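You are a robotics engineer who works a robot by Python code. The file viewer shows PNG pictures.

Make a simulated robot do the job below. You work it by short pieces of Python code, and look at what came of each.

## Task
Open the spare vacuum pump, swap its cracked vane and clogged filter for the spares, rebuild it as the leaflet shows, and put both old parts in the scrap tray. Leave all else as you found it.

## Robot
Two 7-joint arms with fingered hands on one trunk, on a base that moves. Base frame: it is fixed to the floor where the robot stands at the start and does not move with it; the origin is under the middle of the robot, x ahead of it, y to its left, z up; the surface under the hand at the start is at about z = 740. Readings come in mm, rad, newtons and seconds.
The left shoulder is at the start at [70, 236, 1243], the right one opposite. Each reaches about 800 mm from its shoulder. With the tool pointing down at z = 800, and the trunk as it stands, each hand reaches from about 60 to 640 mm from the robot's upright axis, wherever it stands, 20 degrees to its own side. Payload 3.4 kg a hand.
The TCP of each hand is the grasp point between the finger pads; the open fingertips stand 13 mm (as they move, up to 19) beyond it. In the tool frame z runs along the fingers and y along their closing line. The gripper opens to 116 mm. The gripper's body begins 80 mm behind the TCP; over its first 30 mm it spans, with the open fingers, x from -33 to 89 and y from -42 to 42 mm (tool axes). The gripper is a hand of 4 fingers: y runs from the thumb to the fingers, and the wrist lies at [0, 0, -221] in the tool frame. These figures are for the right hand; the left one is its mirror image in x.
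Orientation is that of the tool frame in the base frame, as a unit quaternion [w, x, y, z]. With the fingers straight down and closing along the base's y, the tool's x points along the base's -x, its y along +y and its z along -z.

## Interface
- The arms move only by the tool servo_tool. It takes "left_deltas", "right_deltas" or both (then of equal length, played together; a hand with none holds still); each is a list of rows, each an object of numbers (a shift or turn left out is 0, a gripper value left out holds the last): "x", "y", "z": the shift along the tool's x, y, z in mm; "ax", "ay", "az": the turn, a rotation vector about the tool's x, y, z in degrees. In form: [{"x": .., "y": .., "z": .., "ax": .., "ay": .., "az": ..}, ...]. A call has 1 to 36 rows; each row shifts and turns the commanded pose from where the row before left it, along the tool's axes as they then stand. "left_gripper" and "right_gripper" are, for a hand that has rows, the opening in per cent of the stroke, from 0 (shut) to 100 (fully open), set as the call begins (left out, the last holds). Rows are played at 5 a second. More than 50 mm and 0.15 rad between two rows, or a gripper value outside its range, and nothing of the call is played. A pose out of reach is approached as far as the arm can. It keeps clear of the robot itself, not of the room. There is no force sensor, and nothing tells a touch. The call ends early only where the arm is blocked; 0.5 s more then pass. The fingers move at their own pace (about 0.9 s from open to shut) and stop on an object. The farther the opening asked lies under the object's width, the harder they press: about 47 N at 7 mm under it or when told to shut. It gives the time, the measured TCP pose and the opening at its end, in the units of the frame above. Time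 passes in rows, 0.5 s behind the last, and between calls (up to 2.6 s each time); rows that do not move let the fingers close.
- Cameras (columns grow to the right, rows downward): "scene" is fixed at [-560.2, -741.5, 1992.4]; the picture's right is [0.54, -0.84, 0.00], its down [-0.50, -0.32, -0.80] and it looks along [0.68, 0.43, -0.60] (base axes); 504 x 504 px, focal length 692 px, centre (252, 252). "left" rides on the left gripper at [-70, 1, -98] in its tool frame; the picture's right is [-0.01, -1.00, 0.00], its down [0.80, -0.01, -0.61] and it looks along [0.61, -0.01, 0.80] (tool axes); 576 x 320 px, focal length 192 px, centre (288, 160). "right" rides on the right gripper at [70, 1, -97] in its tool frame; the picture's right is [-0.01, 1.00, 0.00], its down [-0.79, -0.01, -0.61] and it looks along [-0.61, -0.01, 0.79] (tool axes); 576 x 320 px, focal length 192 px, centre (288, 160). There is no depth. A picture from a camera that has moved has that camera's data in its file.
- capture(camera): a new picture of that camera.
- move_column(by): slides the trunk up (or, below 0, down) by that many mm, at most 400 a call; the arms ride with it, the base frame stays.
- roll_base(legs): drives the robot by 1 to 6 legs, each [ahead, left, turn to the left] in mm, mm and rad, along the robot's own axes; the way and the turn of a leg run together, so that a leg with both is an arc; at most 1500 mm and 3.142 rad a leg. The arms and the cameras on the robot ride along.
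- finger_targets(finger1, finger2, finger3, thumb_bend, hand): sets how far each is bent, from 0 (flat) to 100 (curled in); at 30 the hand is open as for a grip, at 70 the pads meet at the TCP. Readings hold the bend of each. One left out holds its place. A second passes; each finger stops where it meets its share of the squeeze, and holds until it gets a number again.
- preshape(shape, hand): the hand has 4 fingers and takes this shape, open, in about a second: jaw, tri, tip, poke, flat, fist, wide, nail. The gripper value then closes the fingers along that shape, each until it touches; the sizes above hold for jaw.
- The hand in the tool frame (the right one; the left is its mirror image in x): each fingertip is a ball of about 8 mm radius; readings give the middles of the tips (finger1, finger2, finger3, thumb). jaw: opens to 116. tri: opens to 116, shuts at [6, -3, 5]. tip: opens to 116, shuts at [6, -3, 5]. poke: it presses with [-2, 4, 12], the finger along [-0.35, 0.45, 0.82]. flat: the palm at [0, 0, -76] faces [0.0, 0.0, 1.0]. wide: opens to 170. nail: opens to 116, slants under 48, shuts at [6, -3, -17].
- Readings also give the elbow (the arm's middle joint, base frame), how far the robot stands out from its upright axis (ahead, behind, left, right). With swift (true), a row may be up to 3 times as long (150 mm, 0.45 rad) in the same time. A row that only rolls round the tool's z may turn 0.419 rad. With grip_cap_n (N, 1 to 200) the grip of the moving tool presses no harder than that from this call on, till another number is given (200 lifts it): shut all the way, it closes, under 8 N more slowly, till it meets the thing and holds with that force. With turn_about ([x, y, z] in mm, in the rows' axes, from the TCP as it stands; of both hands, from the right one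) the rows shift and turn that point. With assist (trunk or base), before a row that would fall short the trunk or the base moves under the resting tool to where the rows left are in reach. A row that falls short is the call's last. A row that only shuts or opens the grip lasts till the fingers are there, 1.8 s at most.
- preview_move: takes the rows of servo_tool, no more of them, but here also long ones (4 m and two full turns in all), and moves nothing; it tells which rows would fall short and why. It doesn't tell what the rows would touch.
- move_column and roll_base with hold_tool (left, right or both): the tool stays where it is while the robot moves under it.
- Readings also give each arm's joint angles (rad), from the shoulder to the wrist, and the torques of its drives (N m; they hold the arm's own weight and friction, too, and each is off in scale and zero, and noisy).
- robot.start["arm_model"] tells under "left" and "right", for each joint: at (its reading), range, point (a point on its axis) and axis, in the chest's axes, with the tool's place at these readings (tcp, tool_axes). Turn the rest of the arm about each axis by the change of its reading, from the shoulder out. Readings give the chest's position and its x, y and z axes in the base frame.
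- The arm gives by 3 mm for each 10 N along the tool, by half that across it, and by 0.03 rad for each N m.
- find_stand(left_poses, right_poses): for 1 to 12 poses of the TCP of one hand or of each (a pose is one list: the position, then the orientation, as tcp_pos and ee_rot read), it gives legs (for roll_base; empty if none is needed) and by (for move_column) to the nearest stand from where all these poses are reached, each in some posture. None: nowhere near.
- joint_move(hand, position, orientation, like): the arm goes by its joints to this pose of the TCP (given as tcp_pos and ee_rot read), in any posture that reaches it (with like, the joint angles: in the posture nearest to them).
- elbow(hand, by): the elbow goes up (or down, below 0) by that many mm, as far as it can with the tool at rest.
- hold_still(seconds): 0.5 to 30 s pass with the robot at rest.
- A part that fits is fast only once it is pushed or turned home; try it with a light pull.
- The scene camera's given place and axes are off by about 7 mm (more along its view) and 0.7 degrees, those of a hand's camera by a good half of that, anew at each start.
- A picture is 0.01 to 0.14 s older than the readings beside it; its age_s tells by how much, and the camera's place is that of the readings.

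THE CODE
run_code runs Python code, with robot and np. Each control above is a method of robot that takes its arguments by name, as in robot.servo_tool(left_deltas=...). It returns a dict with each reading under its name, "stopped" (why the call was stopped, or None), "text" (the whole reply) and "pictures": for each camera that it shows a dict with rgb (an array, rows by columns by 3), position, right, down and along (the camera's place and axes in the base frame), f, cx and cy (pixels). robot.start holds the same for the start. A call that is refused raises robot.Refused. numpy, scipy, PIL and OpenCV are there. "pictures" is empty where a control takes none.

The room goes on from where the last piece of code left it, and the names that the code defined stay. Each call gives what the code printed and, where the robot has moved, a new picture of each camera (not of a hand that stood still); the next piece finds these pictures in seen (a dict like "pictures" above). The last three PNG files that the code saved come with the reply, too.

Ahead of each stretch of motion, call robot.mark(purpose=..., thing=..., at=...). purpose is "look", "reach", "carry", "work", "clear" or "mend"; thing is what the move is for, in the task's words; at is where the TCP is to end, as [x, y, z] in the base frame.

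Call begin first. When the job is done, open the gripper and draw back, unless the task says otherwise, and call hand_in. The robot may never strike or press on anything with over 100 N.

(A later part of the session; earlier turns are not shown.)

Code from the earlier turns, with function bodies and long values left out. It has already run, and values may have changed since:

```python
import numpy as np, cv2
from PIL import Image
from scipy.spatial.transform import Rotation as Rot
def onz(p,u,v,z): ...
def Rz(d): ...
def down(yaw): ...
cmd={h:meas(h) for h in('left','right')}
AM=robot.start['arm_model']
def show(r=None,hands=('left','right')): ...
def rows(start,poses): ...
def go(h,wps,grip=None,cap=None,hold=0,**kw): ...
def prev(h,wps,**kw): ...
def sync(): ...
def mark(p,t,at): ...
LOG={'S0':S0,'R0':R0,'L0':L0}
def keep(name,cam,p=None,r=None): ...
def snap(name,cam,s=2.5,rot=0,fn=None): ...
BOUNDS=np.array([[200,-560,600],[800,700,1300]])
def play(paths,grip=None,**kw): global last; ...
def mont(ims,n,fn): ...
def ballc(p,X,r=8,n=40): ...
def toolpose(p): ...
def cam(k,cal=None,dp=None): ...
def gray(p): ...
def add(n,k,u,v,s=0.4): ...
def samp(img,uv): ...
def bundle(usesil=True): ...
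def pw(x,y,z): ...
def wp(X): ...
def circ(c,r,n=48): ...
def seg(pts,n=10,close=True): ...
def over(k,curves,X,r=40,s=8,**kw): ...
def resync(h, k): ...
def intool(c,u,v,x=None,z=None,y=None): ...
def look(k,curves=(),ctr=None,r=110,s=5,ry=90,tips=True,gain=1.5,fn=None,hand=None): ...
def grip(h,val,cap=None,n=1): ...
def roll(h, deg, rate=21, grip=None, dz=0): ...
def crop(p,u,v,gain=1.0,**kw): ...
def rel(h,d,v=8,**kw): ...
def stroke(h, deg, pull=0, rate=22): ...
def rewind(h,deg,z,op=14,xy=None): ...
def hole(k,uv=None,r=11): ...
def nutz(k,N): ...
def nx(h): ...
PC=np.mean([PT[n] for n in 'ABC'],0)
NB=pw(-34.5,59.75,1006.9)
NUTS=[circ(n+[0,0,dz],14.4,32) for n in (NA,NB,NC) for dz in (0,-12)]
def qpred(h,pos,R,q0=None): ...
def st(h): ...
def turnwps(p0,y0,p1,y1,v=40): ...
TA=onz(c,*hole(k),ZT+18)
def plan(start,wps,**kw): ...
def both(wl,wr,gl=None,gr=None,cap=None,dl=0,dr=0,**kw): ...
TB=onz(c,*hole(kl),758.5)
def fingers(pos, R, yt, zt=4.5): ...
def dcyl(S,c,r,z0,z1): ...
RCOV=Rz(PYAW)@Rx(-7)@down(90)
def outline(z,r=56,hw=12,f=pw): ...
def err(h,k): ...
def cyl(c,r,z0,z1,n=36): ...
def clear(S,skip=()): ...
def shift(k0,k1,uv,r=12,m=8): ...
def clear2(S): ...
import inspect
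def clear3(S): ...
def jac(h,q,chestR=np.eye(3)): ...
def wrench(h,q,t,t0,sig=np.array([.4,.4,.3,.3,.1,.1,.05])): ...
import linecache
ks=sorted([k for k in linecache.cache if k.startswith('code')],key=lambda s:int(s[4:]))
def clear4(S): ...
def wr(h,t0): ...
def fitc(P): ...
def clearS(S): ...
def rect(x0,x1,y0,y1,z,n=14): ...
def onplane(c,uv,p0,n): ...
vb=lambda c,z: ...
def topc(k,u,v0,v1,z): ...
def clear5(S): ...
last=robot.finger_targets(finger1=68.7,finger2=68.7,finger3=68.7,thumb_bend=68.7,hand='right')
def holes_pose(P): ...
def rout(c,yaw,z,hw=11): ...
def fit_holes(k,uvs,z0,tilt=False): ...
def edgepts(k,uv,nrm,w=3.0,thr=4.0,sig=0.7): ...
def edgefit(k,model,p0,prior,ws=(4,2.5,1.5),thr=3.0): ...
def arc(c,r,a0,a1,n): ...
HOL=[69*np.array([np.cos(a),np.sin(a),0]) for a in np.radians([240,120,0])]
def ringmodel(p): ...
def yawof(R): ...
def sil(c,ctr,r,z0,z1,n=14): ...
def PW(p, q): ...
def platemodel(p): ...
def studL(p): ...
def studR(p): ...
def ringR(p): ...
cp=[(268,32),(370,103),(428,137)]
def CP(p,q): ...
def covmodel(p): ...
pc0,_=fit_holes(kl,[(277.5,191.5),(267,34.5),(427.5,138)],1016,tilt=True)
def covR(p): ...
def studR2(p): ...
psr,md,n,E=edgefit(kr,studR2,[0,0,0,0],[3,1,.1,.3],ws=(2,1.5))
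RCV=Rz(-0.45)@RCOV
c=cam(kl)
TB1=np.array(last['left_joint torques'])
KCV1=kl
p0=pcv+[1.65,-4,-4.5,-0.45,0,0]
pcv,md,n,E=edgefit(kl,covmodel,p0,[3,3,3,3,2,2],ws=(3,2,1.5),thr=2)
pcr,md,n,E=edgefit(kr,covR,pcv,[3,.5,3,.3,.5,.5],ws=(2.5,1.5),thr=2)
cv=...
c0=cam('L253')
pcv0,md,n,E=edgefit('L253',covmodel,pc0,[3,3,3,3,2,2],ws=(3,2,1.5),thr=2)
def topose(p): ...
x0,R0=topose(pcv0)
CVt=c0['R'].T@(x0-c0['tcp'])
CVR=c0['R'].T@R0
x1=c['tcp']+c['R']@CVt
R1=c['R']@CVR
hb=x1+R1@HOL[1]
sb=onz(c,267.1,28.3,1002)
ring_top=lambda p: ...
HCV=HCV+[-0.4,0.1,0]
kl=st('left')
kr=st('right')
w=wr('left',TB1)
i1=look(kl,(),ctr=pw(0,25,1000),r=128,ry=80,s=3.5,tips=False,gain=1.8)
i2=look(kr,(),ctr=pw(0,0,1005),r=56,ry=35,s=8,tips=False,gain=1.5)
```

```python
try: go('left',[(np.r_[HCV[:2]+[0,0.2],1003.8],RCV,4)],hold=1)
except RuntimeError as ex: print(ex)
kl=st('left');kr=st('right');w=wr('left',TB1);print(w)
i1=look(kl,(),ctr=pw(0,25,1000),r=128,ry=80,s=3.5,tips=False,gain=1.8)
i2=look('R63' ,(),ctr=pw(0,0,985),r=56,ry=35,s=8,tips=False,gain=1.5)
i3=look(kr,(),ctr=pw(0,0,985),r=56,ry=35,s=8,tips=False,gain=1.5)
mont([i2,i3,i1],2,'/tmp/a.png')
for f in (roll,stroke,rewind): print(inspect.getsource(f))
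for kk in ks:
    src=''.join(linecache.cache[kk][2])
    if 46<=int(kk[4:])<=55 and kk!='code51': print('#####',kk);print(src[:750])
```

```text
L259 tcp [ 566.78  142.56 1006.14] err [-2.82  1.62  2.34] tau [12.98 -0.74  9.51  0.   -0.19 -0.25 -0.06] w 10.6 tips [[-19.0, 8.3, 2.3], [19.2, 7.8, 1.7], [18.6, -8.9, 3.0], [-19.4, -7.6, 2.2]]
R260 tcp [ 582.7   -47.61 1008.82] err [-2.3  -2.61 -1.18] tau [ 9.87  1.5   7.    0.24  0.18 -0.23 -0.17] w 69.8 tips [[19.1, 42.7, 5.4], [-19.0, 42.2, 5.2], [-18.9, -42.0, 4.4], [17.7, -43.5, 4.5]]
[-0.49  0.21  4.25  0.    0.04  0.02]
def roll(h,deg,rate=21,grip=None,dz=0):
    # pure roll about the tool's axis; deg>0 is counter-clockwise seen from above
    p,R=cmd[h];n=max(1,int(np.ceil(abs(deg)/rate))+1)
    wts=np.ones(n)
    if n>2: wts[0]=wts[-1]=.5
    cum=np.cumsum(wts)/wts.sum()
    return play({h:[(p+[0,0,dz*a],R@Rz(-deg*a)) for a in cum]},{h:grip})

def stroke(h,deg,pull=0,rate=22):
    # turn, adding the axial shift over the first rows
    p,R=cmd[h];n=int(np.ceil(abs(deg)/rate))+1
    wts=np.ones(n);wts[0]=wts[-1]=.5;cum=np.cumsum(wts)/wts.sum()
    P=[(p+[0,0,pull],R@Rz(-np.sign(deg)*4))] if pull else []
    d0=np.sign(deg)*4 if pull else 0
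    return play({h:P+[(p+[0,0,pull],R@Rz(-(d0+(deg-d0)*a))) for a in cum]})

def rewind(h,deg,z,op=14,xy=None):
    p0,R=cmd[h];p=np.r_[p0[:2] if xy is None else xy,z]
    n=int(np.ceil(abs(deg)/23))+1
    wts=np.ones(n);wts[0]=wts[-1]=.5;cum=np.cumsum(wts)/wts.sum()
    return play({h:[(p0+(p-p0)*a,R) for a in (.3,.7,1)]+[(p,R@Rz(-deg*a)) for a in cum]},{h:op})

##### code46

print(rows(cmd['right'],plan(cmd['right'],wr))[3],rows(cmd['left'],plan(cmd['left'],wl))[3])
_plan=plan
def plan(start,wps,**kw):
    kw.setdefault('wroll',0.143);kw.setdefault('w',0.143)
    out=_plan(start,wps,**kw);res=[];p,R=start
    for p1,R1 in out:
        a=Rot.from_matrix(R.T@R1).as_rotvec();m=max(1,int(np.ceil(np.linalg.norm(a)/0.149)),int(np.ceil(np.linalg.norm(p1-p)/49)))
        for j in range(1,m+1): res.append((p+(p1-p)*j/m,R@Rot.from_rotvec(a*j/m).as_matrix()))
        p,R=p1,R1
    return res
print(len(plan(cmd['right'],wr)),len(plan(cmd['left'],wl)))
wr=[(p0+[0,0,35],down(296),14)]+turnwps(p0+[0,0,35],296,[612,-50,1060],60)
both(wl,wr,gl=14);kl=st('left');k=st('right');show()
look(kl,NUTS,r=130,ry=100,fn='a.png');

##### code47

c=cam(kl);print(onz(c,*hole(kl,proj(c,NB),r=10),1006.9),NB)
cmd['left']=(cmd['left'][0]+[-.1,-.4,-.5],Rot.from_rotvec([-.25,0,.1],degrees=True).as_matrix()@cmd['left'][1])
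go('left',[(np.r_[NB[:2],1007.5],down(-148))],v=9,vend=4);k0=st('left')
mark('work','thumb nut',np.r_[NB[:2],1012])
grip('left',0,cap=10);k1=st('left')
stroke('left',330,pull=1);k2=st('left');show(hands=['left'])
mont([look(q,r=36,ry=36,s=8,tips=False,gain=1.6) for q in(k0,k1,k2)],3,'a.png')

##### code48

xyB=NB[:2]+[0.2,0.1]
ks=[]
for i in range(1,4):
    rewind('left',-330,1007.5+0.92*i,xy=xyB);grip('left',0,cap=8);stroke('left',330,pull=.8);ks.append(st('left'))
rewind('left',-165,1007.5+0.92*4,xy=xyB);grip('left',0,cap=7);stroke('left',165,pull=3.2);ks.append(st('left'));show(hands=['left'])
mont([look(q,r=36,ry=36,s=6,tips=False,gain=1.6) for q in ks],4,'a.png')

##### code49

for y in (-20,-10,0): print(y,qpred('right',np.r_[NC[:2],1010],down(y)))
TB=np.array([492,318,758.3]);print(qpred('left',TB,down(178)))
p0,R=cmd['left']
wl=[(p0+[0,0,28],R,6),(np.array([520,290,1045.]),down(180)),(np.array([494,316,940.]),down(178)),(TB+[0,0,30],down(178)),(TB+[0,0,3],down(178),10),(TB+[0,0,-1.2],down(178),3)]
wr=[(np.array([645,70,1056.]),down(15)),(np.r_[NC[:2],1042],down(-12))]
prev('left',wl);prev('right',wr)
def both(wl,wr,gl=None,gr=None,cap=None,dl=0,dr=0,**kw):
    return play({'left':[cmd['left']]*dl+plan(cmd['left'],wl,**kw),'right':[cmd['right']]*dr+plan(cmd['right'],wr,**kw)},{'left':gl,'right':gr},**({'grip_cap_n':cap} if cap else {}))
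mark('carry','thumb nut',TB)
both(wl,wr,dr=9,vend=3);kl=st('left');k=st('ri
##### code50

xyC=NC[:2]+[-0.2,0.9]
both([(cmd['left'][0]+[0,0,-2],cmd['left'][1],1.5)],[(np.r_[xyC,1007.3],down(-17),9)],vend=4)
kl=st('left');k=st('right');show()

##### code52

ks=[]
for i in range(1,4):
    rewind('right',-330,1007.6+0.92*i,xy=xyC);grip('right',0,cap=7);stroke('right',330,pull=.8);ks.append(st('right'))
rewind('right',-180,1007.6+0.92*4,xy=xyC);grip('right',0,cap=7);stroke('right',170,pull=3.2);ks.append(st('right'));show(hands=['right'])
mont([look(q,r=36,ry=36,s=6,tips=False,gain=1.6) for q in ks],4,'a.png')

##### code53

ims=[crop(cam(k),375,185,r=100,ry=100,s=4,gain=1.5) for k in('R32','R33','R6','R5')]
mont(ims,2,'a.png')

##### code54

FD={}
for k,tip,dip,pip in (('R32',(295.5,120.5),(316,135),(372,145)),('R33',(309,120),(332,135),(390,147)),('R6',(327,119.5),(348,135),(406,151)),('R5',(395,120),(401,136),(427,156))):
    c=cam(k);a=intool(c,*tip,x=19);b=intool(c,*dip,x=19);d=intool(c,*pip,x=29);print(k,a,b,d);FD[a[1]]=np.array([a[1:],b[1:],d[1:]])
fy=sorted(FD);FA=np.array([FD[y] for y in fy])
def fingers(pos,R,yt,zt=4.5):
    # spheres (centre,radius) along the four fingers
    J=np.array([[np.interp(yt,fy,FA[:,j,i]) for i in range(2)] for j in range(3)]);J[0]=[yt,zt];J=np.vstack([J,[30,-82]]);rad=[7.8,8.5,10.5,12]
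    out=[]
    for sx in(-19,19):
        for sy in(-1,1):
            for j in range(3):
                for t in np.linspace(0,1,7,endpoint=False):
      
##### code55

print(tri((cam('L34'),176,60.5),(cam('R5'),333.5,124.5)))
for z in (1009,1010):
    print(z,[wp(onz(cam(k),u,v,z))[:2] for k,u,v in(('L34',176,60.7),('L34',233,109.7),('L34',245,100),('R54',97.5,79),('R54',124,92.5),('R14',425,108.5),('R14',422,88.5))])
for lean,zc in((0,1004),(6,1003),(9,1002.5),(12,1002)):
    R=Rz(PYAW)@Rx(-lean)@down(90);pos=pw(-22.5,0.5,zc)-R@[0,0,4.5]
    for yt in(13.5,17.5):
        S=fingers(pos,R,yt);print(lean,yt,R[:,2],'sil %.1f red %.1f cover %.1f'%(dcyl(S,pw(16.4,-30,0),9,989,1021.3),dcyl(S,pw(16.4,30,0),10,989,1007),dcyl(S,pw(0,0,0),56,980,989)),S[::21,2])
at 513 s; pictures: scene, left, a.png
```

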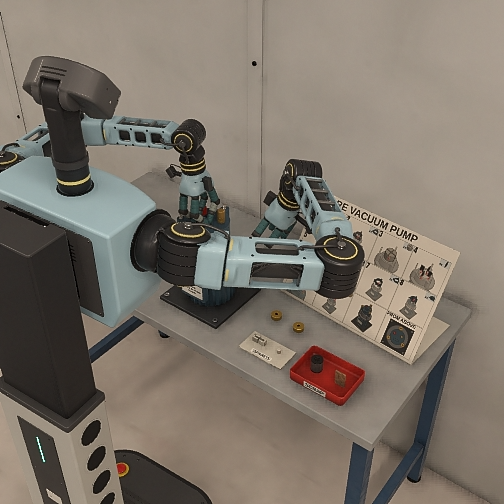

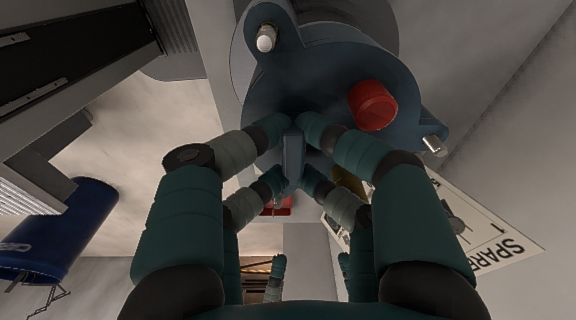

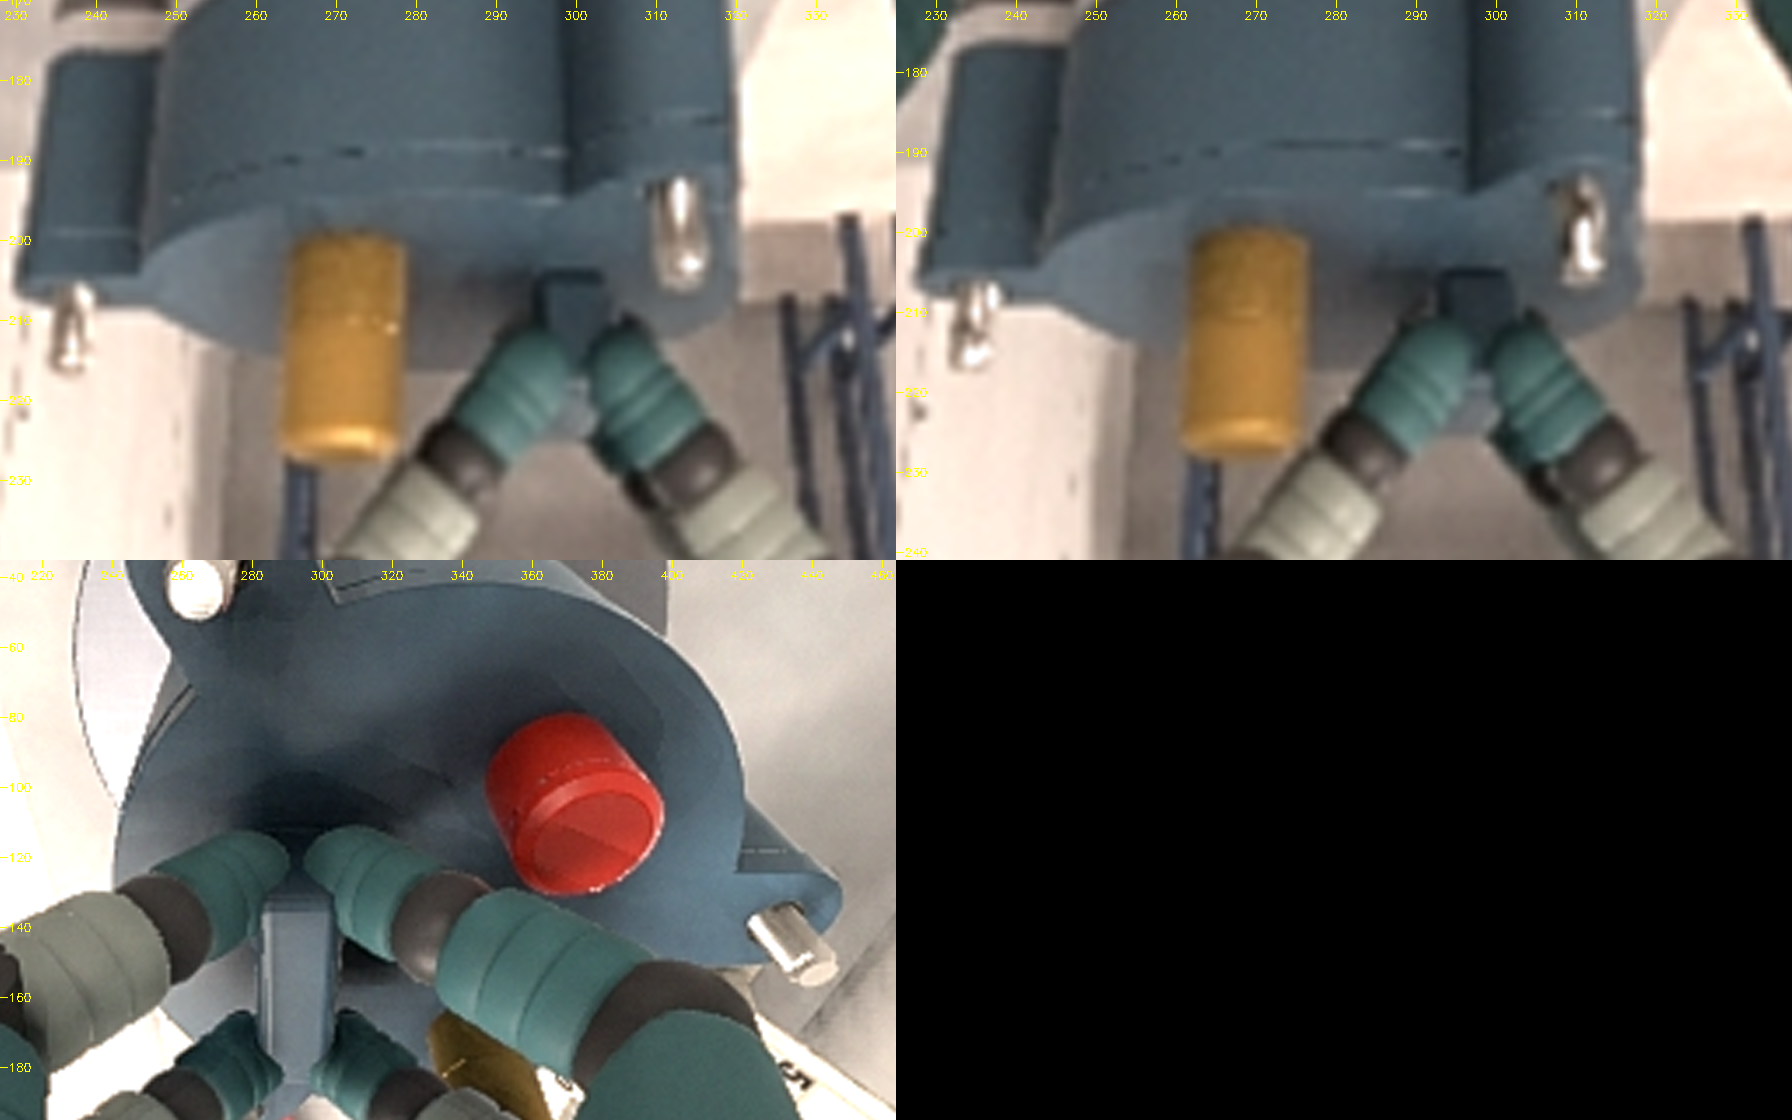

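```python
import sys
ps={c:robot.capture(camera=c) for c in ['scene','left','right']}
ims=[]
for c in ['scene','left','right']:
    p=ps[c]['pictures'][c]['rgb']
    Image.fromarray(p).resize((p.shape[1]*2,p.shape[0]*2),Image.BICUBIC).save(f'now_{c}.png')
print(BOUNDS, NUTS)
```

```text
[[ 200 -560  600]
 [ 800  700 1300]] [array([[ 566.09,   83.65, 1006.9 ],
       [ 565.81,   86.46, 1006.9 ],
       [ 564.99,   89.16, 1006.9 ],
       [ 563.66,   91.65, 1006.9 ],
       [ 561.87,   93.83, 1006.9 ],
       [ 559.69,   95.62, 1006.9 ],
       [ 557.2 ,   96.95, 1006.9 ],
       [ 554.5 ,   97.77, 1006.9 ],
       [ 551.69,   98.05, 1006.9 ],
       [ 548.88,   97.77, 1006.9 ],
       [ 546.18,   96.95, 1006.9 ],
       [ 543.69,   95.62, 1006.9 ],
       [ 541.51,   93.83, 1006.9 ],
       [ 539.72,   91.65, 1006.9 ],
       [ 538.39,   89.16, 1006.9 ],
       [ 537.57,   86.46, 1006.9 ],
       [ 537.29,   83.65, 1006.9 ],
       [ 537.57,   80.84, 1006.9 ],
       [ 538.39,   78.14, 1006.9 ],
       [ 539.72,   75.65, 1006.9 ],
       [ 541.51,   73.46, 1006.9 ],
       [ 543.69,   71.67, 1006.9 ],
       [ 546.18,   70.34, 1006.9 ],
       [ 548.88,   69.52, 1006.9 ],
       [ 551.69,   69.25, 1006.9 ],
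       [ 554.5 ,   69.52, 1006.9 ],
       [ 557.2 ,   70.34, 1006.9 ],
       [ 559.69,   71.67, 1006.9 ],
       [ 561.87,   73.46, 1006.9 ],
       [ 563.66,   75.65, 1006.9 ],
       [ 564.99,   78.14, 1006.9 ],
       [ 565.81,   80.84, 1006.9 ]]), array([[566.09,  83.65, 994.9 ],
       [565.81,  86.46, 994.9 ],
       [564.99,  89.16, 994.9 ],
       [563.66,  91.65, 994.9 ],
       [561.87,  93.83, 994.9 ],
       [559.69,  95.62, 994.9 ],
       [557.2 ,  96.95, 994.9 ],
       [554.5 ,  97.77, 994.9 ],
       [551.69,  98.05, 994.9 ],
       [548.88,  97.77, 994.9 ],
       [546.18,  96.95, 994.9 ],
       [543.69,  95.62, 994.9 ],
       [541.51,  93.83, 994.9 ],
       [539.72,  91.65, 994.9 ],
       [538.39,  89.16, 994.9 ],
       [537.57,  86.46, 994.9 ],
       [537.29,  83.65, 994.9 ],
       [537.57,  80.84, 994.9 ],
       [538.39,  78.14, 994.9 ],
       [539.72,  75.65, 994.9 ],
       [541.51,  73.46, 994.9 ],
       [543.69,  71.67, 994.9 ],
       [546.18,  70.34, 994.9 ],
       [548.88,  69.52, 994.9 ],
       [551.69,  69.25, 994.9 ],
       [554.5 ,  69.52, 994.9 ],
       [557.2 ,  70.34, 994.9 ],
       [559.69,  71.67, 994.9 ],
       [561.87,  73.46, 994.9 ],
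       [563.66,  75.65, 994.9 ],
       [564.99,  78.14, 994.9 ],
       [565.81,  80.84, 994.9 ]]), array([[ 574.63,  202.84, 1006.9 ],
       [ 574.36,  205.65, 1006.9 ],
       [ 573.54,  208.35, 1006.9 ],
       [ 572.2 ,  210.84, 1006.9 ],
       [ 570.41,  213.02, 1006.9 ],
       [ 568.23,  214.81, 1006.9 ],
       [ 565.74,  216.14, 1006.9 ],
       [ 563.04,  216.96, 1006.9 ],
       [ 560.23,  217.24, 1006.9 ],
       [ 557.42,  216.96, 1006.9 ],
       [ 554.72,  216.14, 1006.9 ],
       [ 552.23,  214.81, 1006.9 ],
       [ 550.05,  213.02, 1006.9 ],
       [ 548.26,  210.84, 1006.9 ],
       [ 546.93,  208.35, 1006.9 ],
       [ 546.11,  205.65, 1006.9 ],
       [ 545.83,  202.84, 1006.9 ],
       [ 546.11,  200.03, 1006.9 ],
       [ 546.93,  197.33, 1006.9 ],
       [ 548.26,  194.84, 1006.9 ],
       [ 550.05,  192.66, 1006.9 ],
       [ 552.23,  190.87, 1006.9 ],
       [ 554.72,  189.54, 1006.9 ],
       [ 557.42,  188.72, 1006.9 ],
       [ 560.23,  188.44, 1006.9 ],
       [ 563.04,  188.72, 1006.9 ],
       [ 565.74,  189.54, 1006.9 ],
       [ 568.23,  190.87, 1006.9 ],
       [ 570.41,  192.66, 1006.9 ],
       [ 572.2 ,  194.84, 1006.9 ],
       [ 573.54,  197.33, 1006.9 ],
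       [ 574.36,  200.03, 1006.9 ]]), array([[574.63, 202.84, 994.9 ],
       [574.36, 205.65, 994.9 ],
       [573.54, 208.35, 994.9 ],
       [572.2 , 210.84, 994.9 ],
       [570.41, 213.02, 994.9 ],
       [568.23, 214.81, 994.9 ],
       [565.74, 216.14, 994.9 ],
       [563.04, 216.96, 994.9 ],
       [560.23, 217.24, 994.9 ],
       [557.42, 216.96, 994.9 ],
       [554.72, 216.14, 994.9 ],
       [552.23, 214.81, 994.9 ],
       [550.05, 213.02, 994.9 ],
       [548.26, 210.84, 994.9 ],
       [546.93, 208.35, 994.9 ],
       [546.11, 205.65, 994.9 ],
       [545.83, 202.84, 994.9 ],
       [546.11, 200.03, 994.9 ],
       [546.93, 197.33, 994.9 ],
       [548.26, 194.84, 994.9 ],
       [550.05, 192.66, 994.9 ],
       [552.23, 190.87, 994.9 ],
       [554.72, 189.54, 994.9 ],
       [557.42, 188.72, 994.9 ],
       [560.23, 188.44, 994.9 ],
       [563.04, 188.72, 994.9 ],
       [565.74, 189.54, 994.9 ],
       [568.23, 190.87, 994.9 ],
       [570.41, 192.66, 994.9 ],
       [572.2 , 194.84, 994.9 ],
       [573.54, 197.33, 994.9 ],
       [574.36, 200.03, 994.9 ]]), array([[ 673.6 ,  135.85, 1006.9 ],
       [ 673.32,  138.65, 1006.9 ],
       [ 672.5 ,  141.36, 1006.9 ],
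       [ 671.17,  143.85, 1006.9 ],
       [ 669.38,  146.03, 1006.9 ],
       [ 667.2 ,  147.82, 1006.9 ],
       [ 664.71,  149.15, 1006.9 ],
       [ 662.01,  149.97, 1006.9 ],
       [ 659.2 ,  150.25, 1006.9 ],
       [ 656.39,  149.97, 1006.9 ],
       [ 653.69,  149.15, 1006.9 ],
       [ 651.2 ,  147.82, 1006.9 ],
       [ 649.01,  146.03, 1006.9 ],
       [ 647.22,  143.85, 1006.9 ],
       [ 645.89,  141.36, 1006.9 ],
       [ 645.07,  138.65, 1006.9 ],
       [ 644.8 ,  135.85, 1006.9 ],
       [ 645.07,  133.04, 1006.9 ],
       [ 645.89,  130.34, 1006.9 ],
       [ 647.22,  127.85, 1006.9 ],
       [ 649.01,  125.66, 1006.9 ],
       [ 651.2 ,  123.87, 1006.9 ],
       [ 653.69,  122.54, 1006.9 ],
       [ 656.39,  121.72, 1006.9 ],
       [ 659.2 ,  121.45, 1006.9 ],
       [ 662.01,  121.72, 1006.9 ],
       [ 664.71,  122.54, 1006.9 ],
       [ 667.2 ,  123.87, 1006.9 ],
       [ 669.38,  125.66, 1006.9 ],
       [ 671.17,  127.85, 1006.9 ],
       [ 672.5 ,  130.34, 1006.9 ],
       [ 673.32,  133.04, 1006.9 ]]), array([[673.6 , 135.85, 994.9 ],
       [673.32, 138.65, 994.9 ],
       [672.5 , 141.36, 994.9 ],
       [671.17, 143.85, 994.9 ],
       [669.38, 146.03, 994.9 ],
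       [667.2 , 147.82, 994.9 ],
       [664.71, 149.15, 994.9 ],
       [662.01, 149.97, 994.9 ],
       [659.2 , 150.25, 994.9 ],
       [656.39, 149.97, 994.9 ],
       [653.69, 149.15, 994.9 ],
       [651.2 , 147.82, 994.9 ],
       [649.01, 146.03, 994.9 ],
       [647.22, 143.85, 994.9 ],
       [645.89, 141.36, 994.9 ],
       [645.07, 138.65, 994.9 ],
       [644.8 , 135.85, 994.9 ],
       [645.07, 133.04, 994.9 ],
       [645.89, 130.34, 994.9 ],
       [647.22, 127.85, 994.9 ],
       [649.01, 125.66, 994.9 ],
       [651.2 , 123.87, 994.9 ],
       [653.69, 122.54, 994.9 ],
       [656.39, 121.72, 994.9 ],
       [659.2 , 121.45, 994.9 ],
       [662.01, 121.72, 994.9 ],
       [664.71, 122.54, 994.9 ],
       [667.2 , 123.87, 994.9 ],
       [669.38, 125.66, 994.9 ],
       [671.17, 127.85, 994.9 ],
       [672.5 , 130.34, 994.9 ],
       [673.32, 133.04, 994.9 ]])]
at 513 s; pictures: now_scene.png, now_left.png, now_right.png
```

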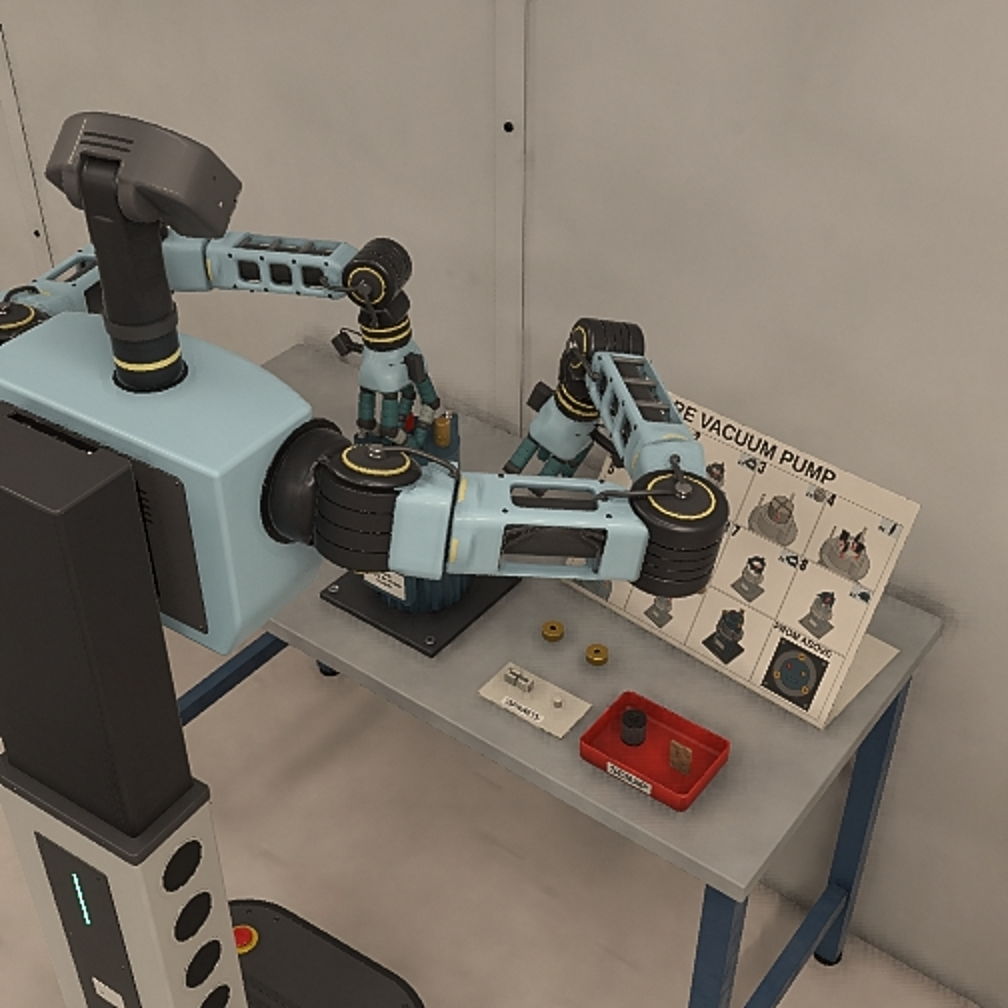

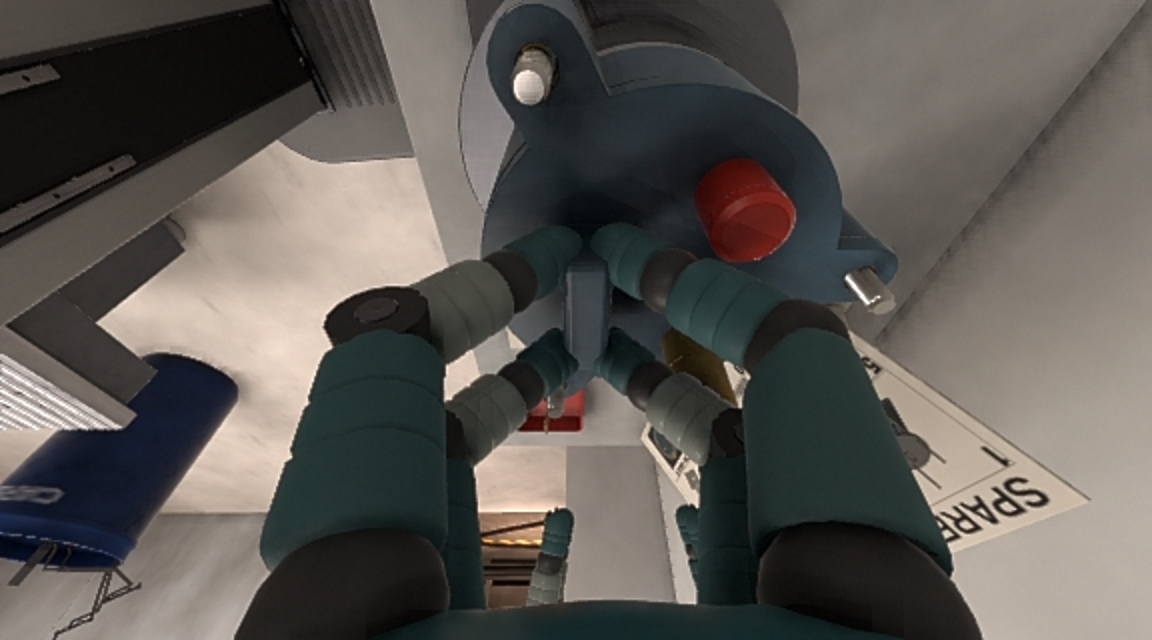

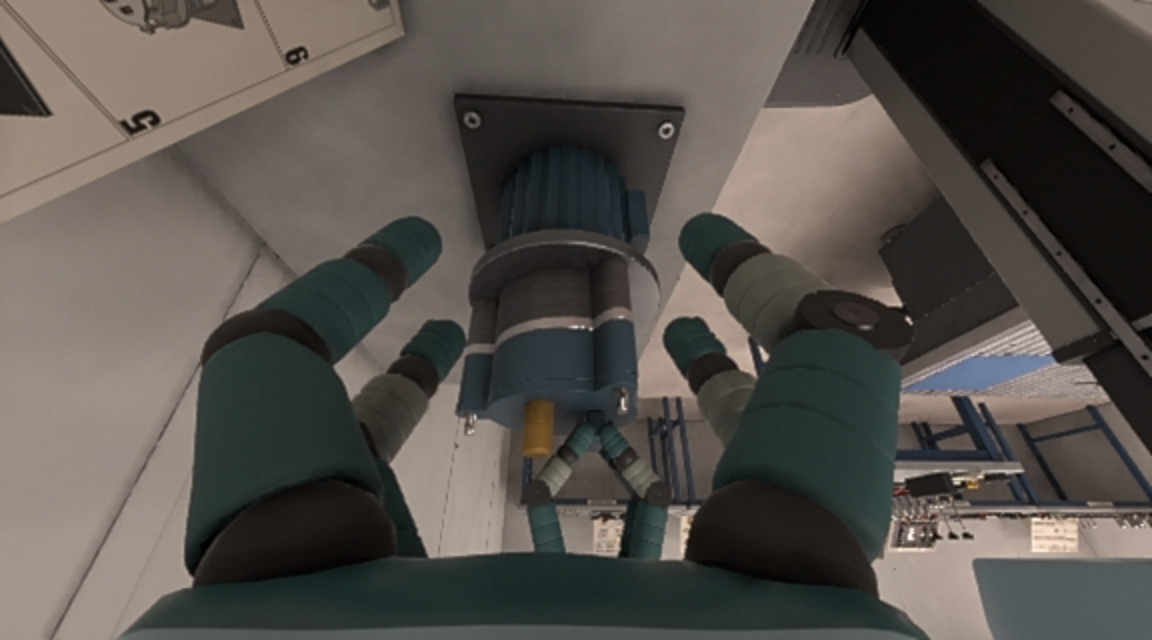

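```python
for k,p in LOG.items():
    try:
        c=cam(k)
        if c['tcp'][2]<800 or k[1:].isdigit() and int(k[1:])<45: print(k,c['tcp'].round(0),end='; ')
    except Exception as e: pass
```

```text
R0 [ 562.  -88. 1139.]; L0 [ 418.  387. 1145.]; R1 [ 688.   45. 1138.]; L1 [ 542.  520. 1144.]; R2 [ 244. -517.  613.]; R3 [ 670. -324.  909.]; R4 [ 707. -129.  923.]; L5 [ 569.  331. 1050.]; R5 [ 551.   71. 1085.]; L6 [ 568.  331. 1050.]; R6 [ 552.   84. 1035.]; R7 [ 551.   83. 1008.]; R8 [ 553.   84. 1006.]; L8 [ 570.  331. 1050.]; R9 [ 553.   84. 1007.]; R10 [ 552.   84. 1008.]; L10 [ 568.  331. 1049.]; R11 [ 553.   84. 1009.]; L11 [ 568.  330. 1049.]; R12 [ 552.   84. 1010.]; L12 [ 568.  331. 1049.]; R13 [ 552.   84. 1009.]; L13 [ 568.  331. 1050.]; R14 [ 552.   84. 1013.]; L14 [ 568.  331. 1050.]; R15 [ 552.   84. 1014.]; L15 [ 569.  331. 1050.]; R16 [ 551.   82. 1010.]; L16 [ 568.  331. 1050.]; R17 [ 553.   86. 1013.]; L17 [ 569.  331. 1049.]; L18 [ 568.  331. 1049.]; R19 [ 552.   83. 1011.]; R20 [ 552.   84. 1009.]; R21 [ 552.   83. 1011.]; L21 [ 568.  329. 1050.]; R22 [ 552.   84. 1010.]; R23 [ 552.   83. 1011.]; L23 [ 567.  328. 1049.]; R24 [ 552.   84. 1011.]; L24 [ 567.  329. 1049.]; R25 [ 551.   83. 1012.]; R26 [ 552.   83. 1016.]; L27 [ 567.  329. 1050.]; R28 [605. -60. 769.]; L29 [ 567.  329. 1050.]; R30 [605. -61. 761.]; R31 [605. -62. 759.]; R32 [606. -61. 758.]; R33 [606. -61. 758.]; L34 [ 560.  202. 1041.]; R35 [ 611.  -50. 1060.]; L36 [ 559.  203. 1008.]; L37 [ 559.  201. 1006.]; L38 [ 559.  203. 1007.]; L39 [ 560.  202. 1008.]; L40 [ 560.  202. 1009.]; L41 [ 559.  202. 1010.]; L42 [ 560.  203. 1014.]; L43 [491. 319. 757.]; R44 [ 659.  135. 1042.]; L45 [491. 318. 756.]; L47 [491. 318. 755.]; R56 [ 600. -132.  757.]; R57 [ 600. -131.  757.]; L68 [559.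 622. 767.]; L69 [556. 621. 766.]; L85 [599. 427. 775.]; L87 [599. 427. 775.]; R98 [ 503. -237.  778.]; R100 [ 503. -237.  778.]; R101 [ 504. -236.  772.]; R151 [534.  -5. 785.]; R153 [533.  -7. 771.]; R190 [ 490. -285.  792.]; R191 [ 490. -285.  792.]; R194 [504. -48. 791.]; R195 [505. -49. 790.]; R214 [538. -10. 772.]; R215 [538. -11. 772.]; R216 [537. -11. 792.]; R226 [ 486. -113.  775.]; R227 [ 486. -113.  775.]; R228 [ 486. -112.  797.]; L236 [586. 428. 799.]; L237 [588. 428. 772.]; L238 [588. 428. 771.]; L239 [589. 428. 789.]; L249 [556. 623. 794.]; L250 [556. 622. 766.]; L251 [557. 622. 766.]; L252 [558. 623. 786.];
at 513 s; pictures: none, as the robot has not moved
```

```python
ims=[]
for k in ['R25','R26','R28','R33','L41','L42','L43','L47','R56']:
    c=cam(k);im=look(k,ctr=c['tcp'],r=80,ry=60,s=4,tips=False)
    ims.append(im);print(k,c['tcp'].round(1),np.array(c['tips']).round(1).tolist())
mont(ims,3,'m.png')
```

```text
R25 [ 551.5   83.1 1012. ] [[18.6, 16.5, 4.0], [-19.0, 17.3, 4.3], [-18.4, -16.3, 4.6], [19.1, -16.6, 3.7]]
R26 [ 552.3   82.6 1015.9] [[19.4, 7.3, 4.2], [-18.9, 9.0, 2.9], [-18.7, -6.8, 5.3], [20.1, -4.7, 3.1]]
R28 [605.3 -59.8 768.8] [[19.4, 7.3, 4.2], [-18.9, 9.0, 2.9], [-19.5, -5.6, 5.4], [20.1, -4.7, 3.1]]
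R33 [606.3 -61.3 758.2] [[18.5, 17.1, 5.1], [-19.5, 16.2, 4.8], [-18.6, -16.9, 5.3], [19.4, -16.1, 5.1]]
L41 [ 559.4  202.3 1009.7] [[-18.9, 6.4, 4.9], [19.2, 6.5, 4.0], [19.0, -5.0, 5.3], [-19.4, -8.2, 3.2]]
L42 [ 560.2  203.  1013.7] [[-18.8, 5.5, 4.4], [18.7, 8.5, 3.8], [18.4, -9.2, 5.1], [-18.9, -6.0, 4.3]]
L43 [490.9 319.  756.5] [[-18.8, 5.5, 4.4], [18.3, 7.5, 3.6], [19.1, -8.9, 3.3], [-18.9, -6.0, 4.3]]
L47 [490.9 318.1 754.8] [[-19.9, 15.8, 3.9], [19.4, 15.5, 4.3], [18.7, -16.1, 4.8], [-19.1, -16.7, 5.2]]
R56 [ 600.3 -132.2  757.3] [[18.8, 6.2, 4.3], [-18.7, 7.5, 4.8], [-18.3, -9.2, 3.7], [19.0, -5.0, 3.5]]
at 513 s; pictures: m.png
```

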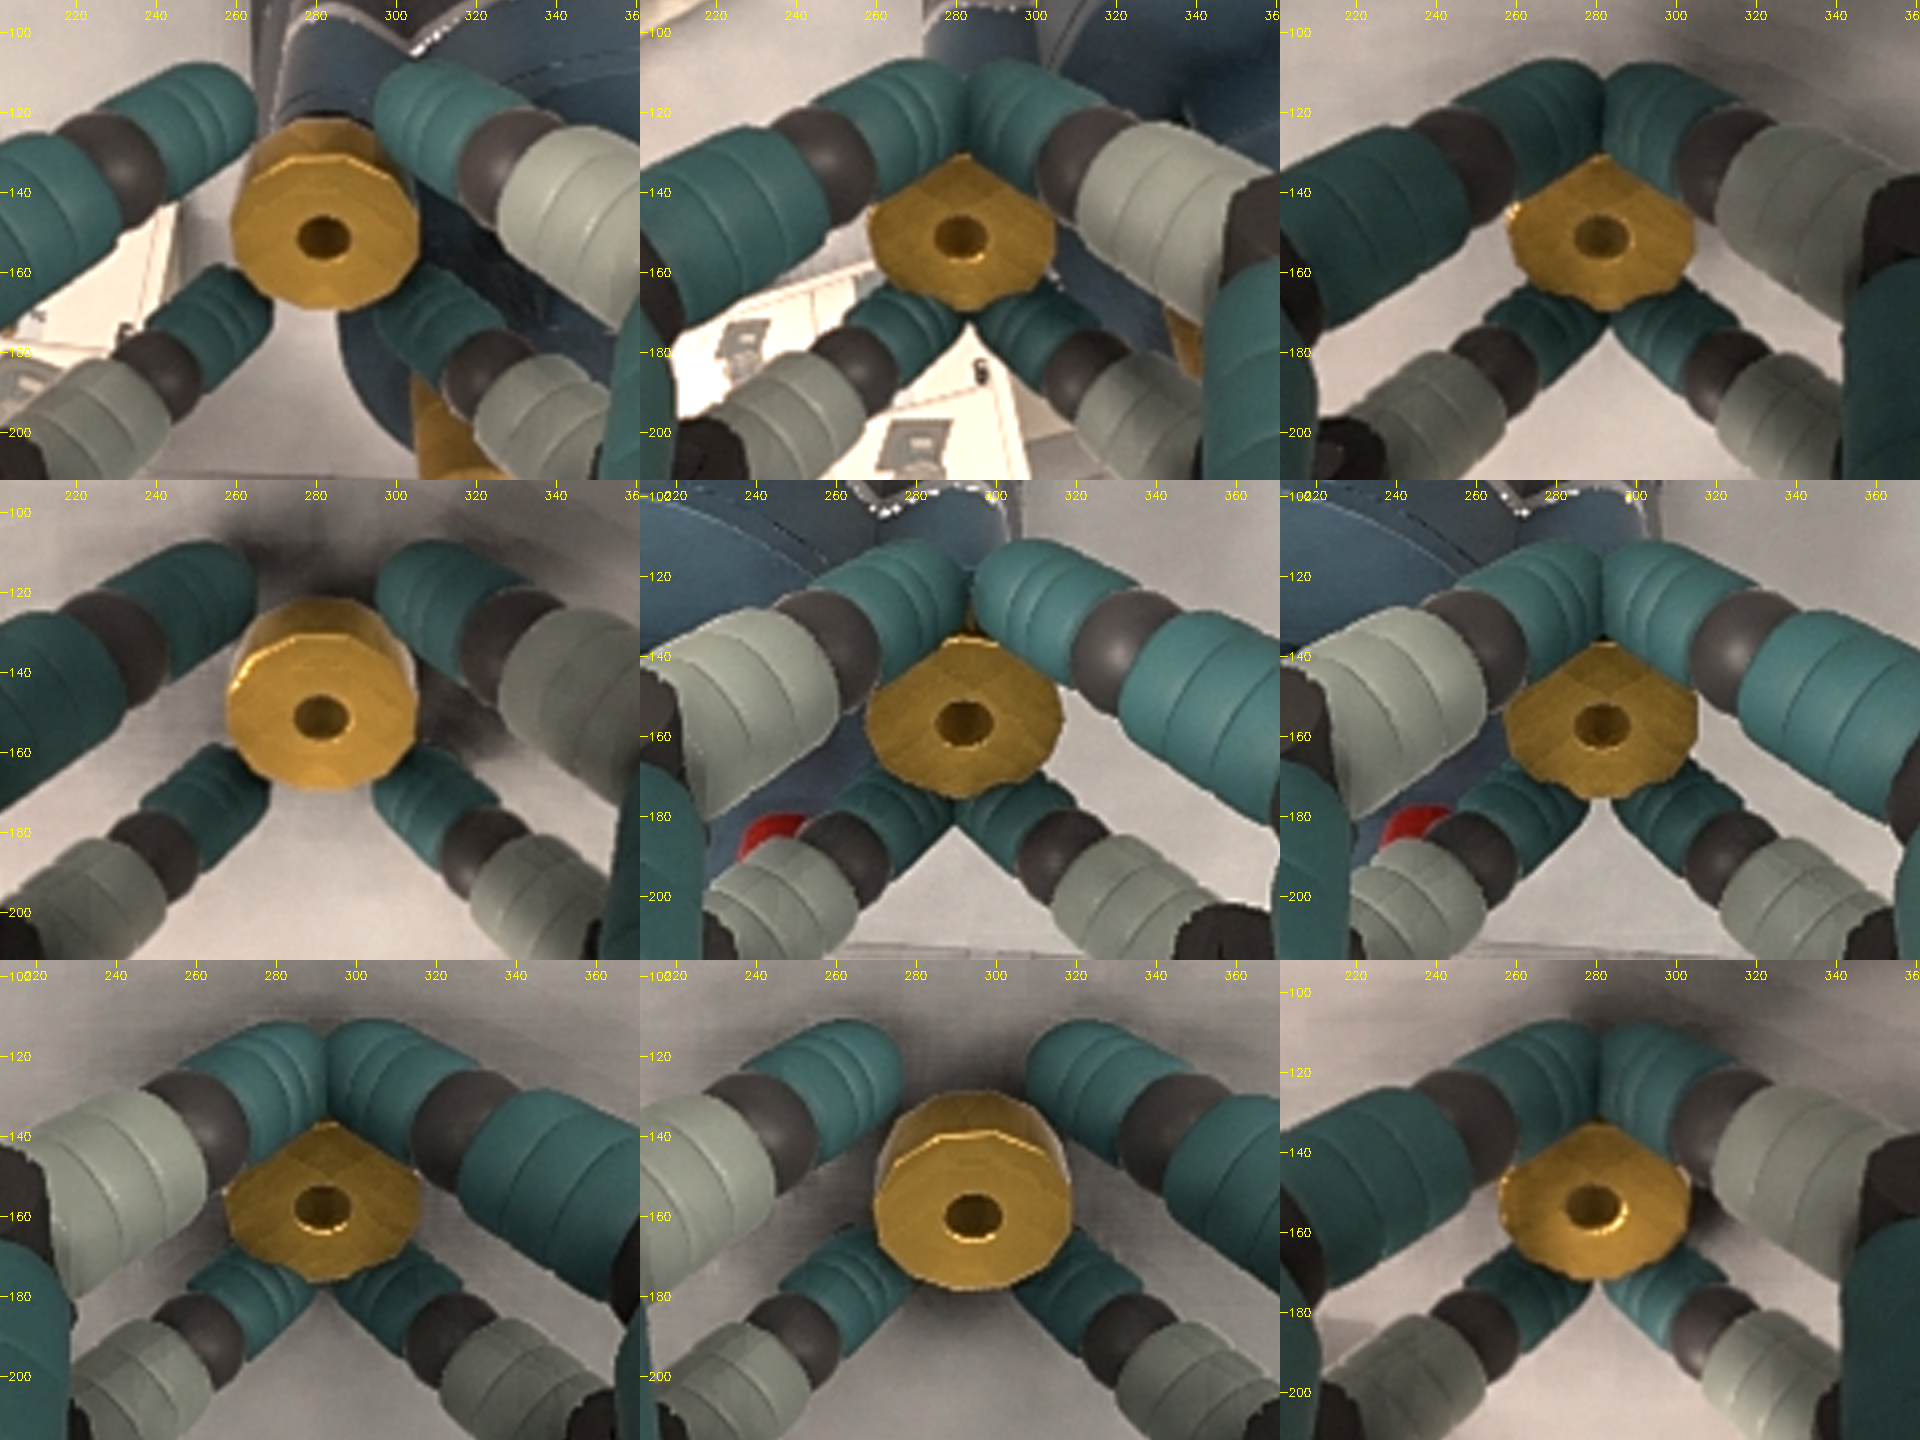

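```python
p,R=cmd['left']
mark('clear','cover',[p[0],p[1]+2,1048])
P=[(p+[0,0,1.2],R),(p+[0,0,2.4],R),(p+[0,0,2.6],R)]
P+=plan(P[-1],[(p+[0,0,14],R,8),(np.array([p[0]-1,p[1]+2,1048]),R,20)],vend=12)
play({'left':P},{'left':16})
kL=st('left');kR=st('right')
Image.fromarray(look(kR,ctr=[590,140,990],r=90,ry=70,s=6,tips=False)).save('a.png')
for h,pos,y in [('left',[490.7,320.1,790],178),('right',[605.9,-60.4,790],190),('right',[605.9,-60.4,757],190)]:
    print(h,qpred(h,pos,down(y)))
print(AM['right']['range'],AM['left']['range'])
```

```text
L261 tcp [ 566.93  145.01 1049.9 ] err [-1.66  2.07  1.9 ] tau [13.11 -0.88  9.27 -0.37  0.13 -0.07 -0.04] w 18.5 tips [[-19.0, 15.6, 3.6], [18.7, 15.8, 4.1], [18.9, -16.5, 3.8], [-19.3, -16.6, 4.1]]
R262 tcp [ 582.8   -47.51 1008.82] err [-2.2  -2.51 -1.18] tau [10.16  1.61  7.34  0.4   0.15 -0.21 -0.15] w 69.8 tips [[19.1, 42.7, 5.4], [-19.0, 42.2, 5.2], [-18.9, -42.0, 4.4], [17.7, -43.5, 4.5]]
left (array([ 0.93,  0.91, -1.59,  1.94, -2.14,  1.24,  2.66]), np.float64(0.0))
right (array([ 1.19,  0.65, -1.75,  1.44, -1.84,  1.14, -0.87]), np.float64(0.0))
right (array([ 1.14,  0.6 , -1.78,  1.34, -1.84,  1.07, -0.9 ]), np.float64(0.0))
[[-1.15192, 2.96706], [-0.40143, 2.56563], [-2.56563, 2.56563], [0.03491, 2.51327], [-2.86234, 2.86234], [-2.00713, 2.00713], [-3.00197, 3.00197]] [[-1.15192, 2.96706], [-0.40143, 2.56563], [-2.56563, 2.56563], [0.03491, 2.51327], [-2.86234, 2.86234], [-2.00713, 2.00713], [-3.00197, 3.00197]]
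at 515 s; pictures: scene, left, a.png
```

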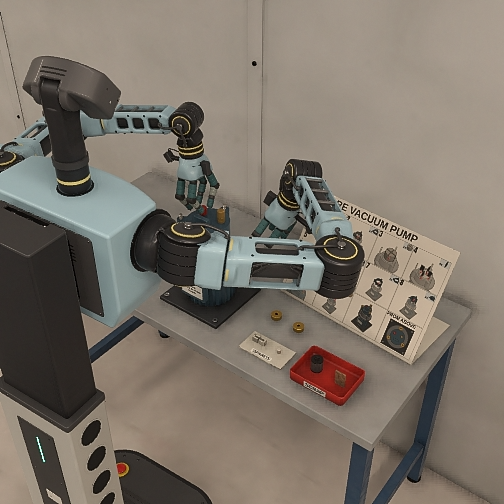

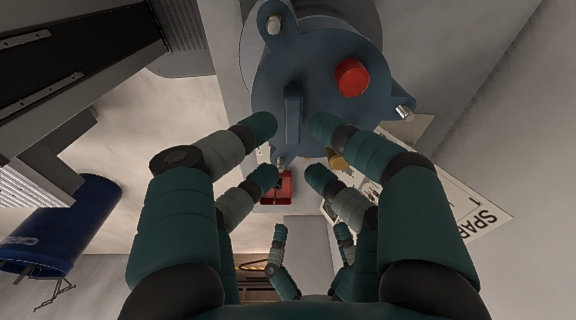

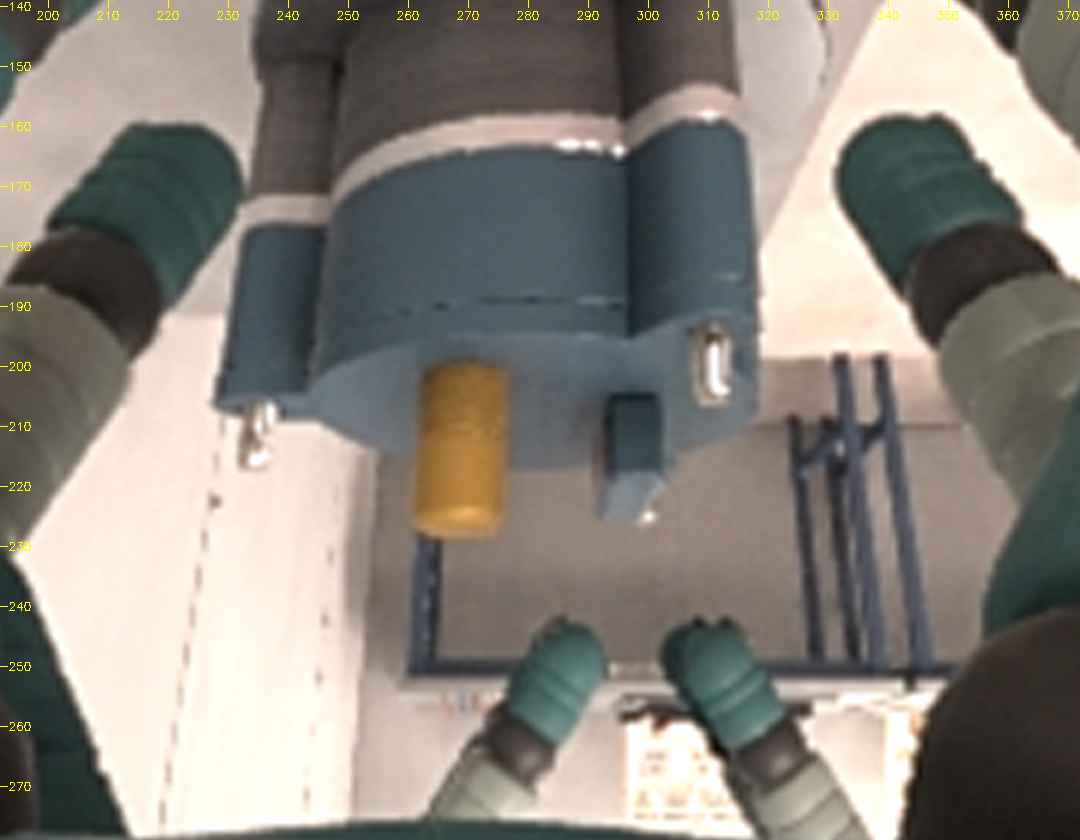

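```python
print(cmd['left'][0],cmd['right'][0],last['time'])
WL=[(np.array([520,290,1048.]),down(125),40),(np.array([494,316,940.]),down(160),40),(np.array([490.7+.8,320.1-.5,830.]),down(178),30),(np.array([490.7+.8,320.1-.5,782.]),down(178),20)]
WR=[(np.array([600,-62,940.]),down(120),40),(np.array([605.9+.8,-60.4+1,830.]),down(180),30),(np.array([605.9+.8,-60.4+1,784.]),down(190),20)]
pl=plan(cmd['left'],WL);pr=plan(cmd['right'],WR);print(len(pl),len(pr))
prev('left',WL);prev('right',WR)
for x,R in pl[:10]: print(x.round(0),round(dcyl(fingers(x,R,16),PC,85,741,1009),1),end=' | ')
```

```text
[ 568.6   142.94 1048.  ] [ 585.  -45. 1010.] 515.0
17 19
every row is in reach
left fingertips at the last pose, as now bent (base frame): [[470.0, 306.0, 778.0], [508.0, 305.0, 778.0], [510.0, 338.0, 778.0], [472.0, 339.0, 778.0]]
every row is in reach
right fingertips at the last pose, as now bent (base frame): [[632.0, -98.0, 778.0], [594.0, -105.0, 778.0], [580.0, -22.0, 779.0], [616.0, -15.0, 778.0]]
[ 565.  155. 1048.] 24.5 | [ 557.  177. 1048.] 24.8 | [ 548.  206. 1048.] 26.1 | [ 538.  235. 1048.] 27.5 | [ 528.  265. 1048.] 41.7 | [ 520.  288. 1042.] 56.5 | [ 513.  297. 1020.] 58.6 | [507. 303. 996.] 58.7 | [501. 309. 971.] 58.4 | [496. 314. 946.] 62.3 |
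at 515 s; pictures: scene
```

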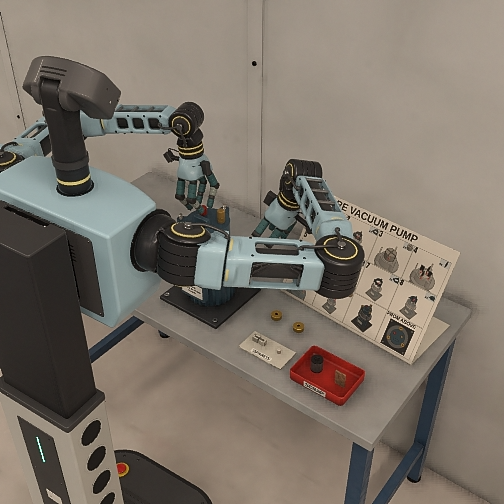

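```python
mark('reach','thumb nuts',WL[-1][0])
both(WL,WR,gl=20,gr=20)
kL=st('left');kR=st('right')
ims=[]
for k,T in [(kL,TB),(kR,TA)]:
    ims.append(look(k,curves=[circ([T[0],T[1],758.8],14.3),circ([T[0],T[1],758.8],4.1)],ctr=[T[0],T[1],760],r=70,ry=55,s=6,tips=False))
mont(ims,2,'a.png')
```

```text
L263 tcp [489.76 320.73 782.22] err [-1.74  1.13  0.22] tau [9.48 1.72 7.29 2.19 0.02 0.14 0.07] w 24.6 tips [[-19.2, 19.2, 3.2], [19.2, 19.0, 3.8], [19.5, -20.0, 4.7], [-19.7, -20.5, 4.6]]
R264 tcp [605.59 -58.9  783.5 ] err [-1.11  0.5  -0.5 ] tau [11.83  1.91  6.23  0.83 -0.05 -0.02 -0.13] w 23.0 tips [[19.2, 18.7, 3.8], [-18.6, 18.7, 5.0], [-19.2, -19.0, 3.8], [18.0, -20.4, 5.4]]
at 520 s; pictures: scene, right, left, a.png
```

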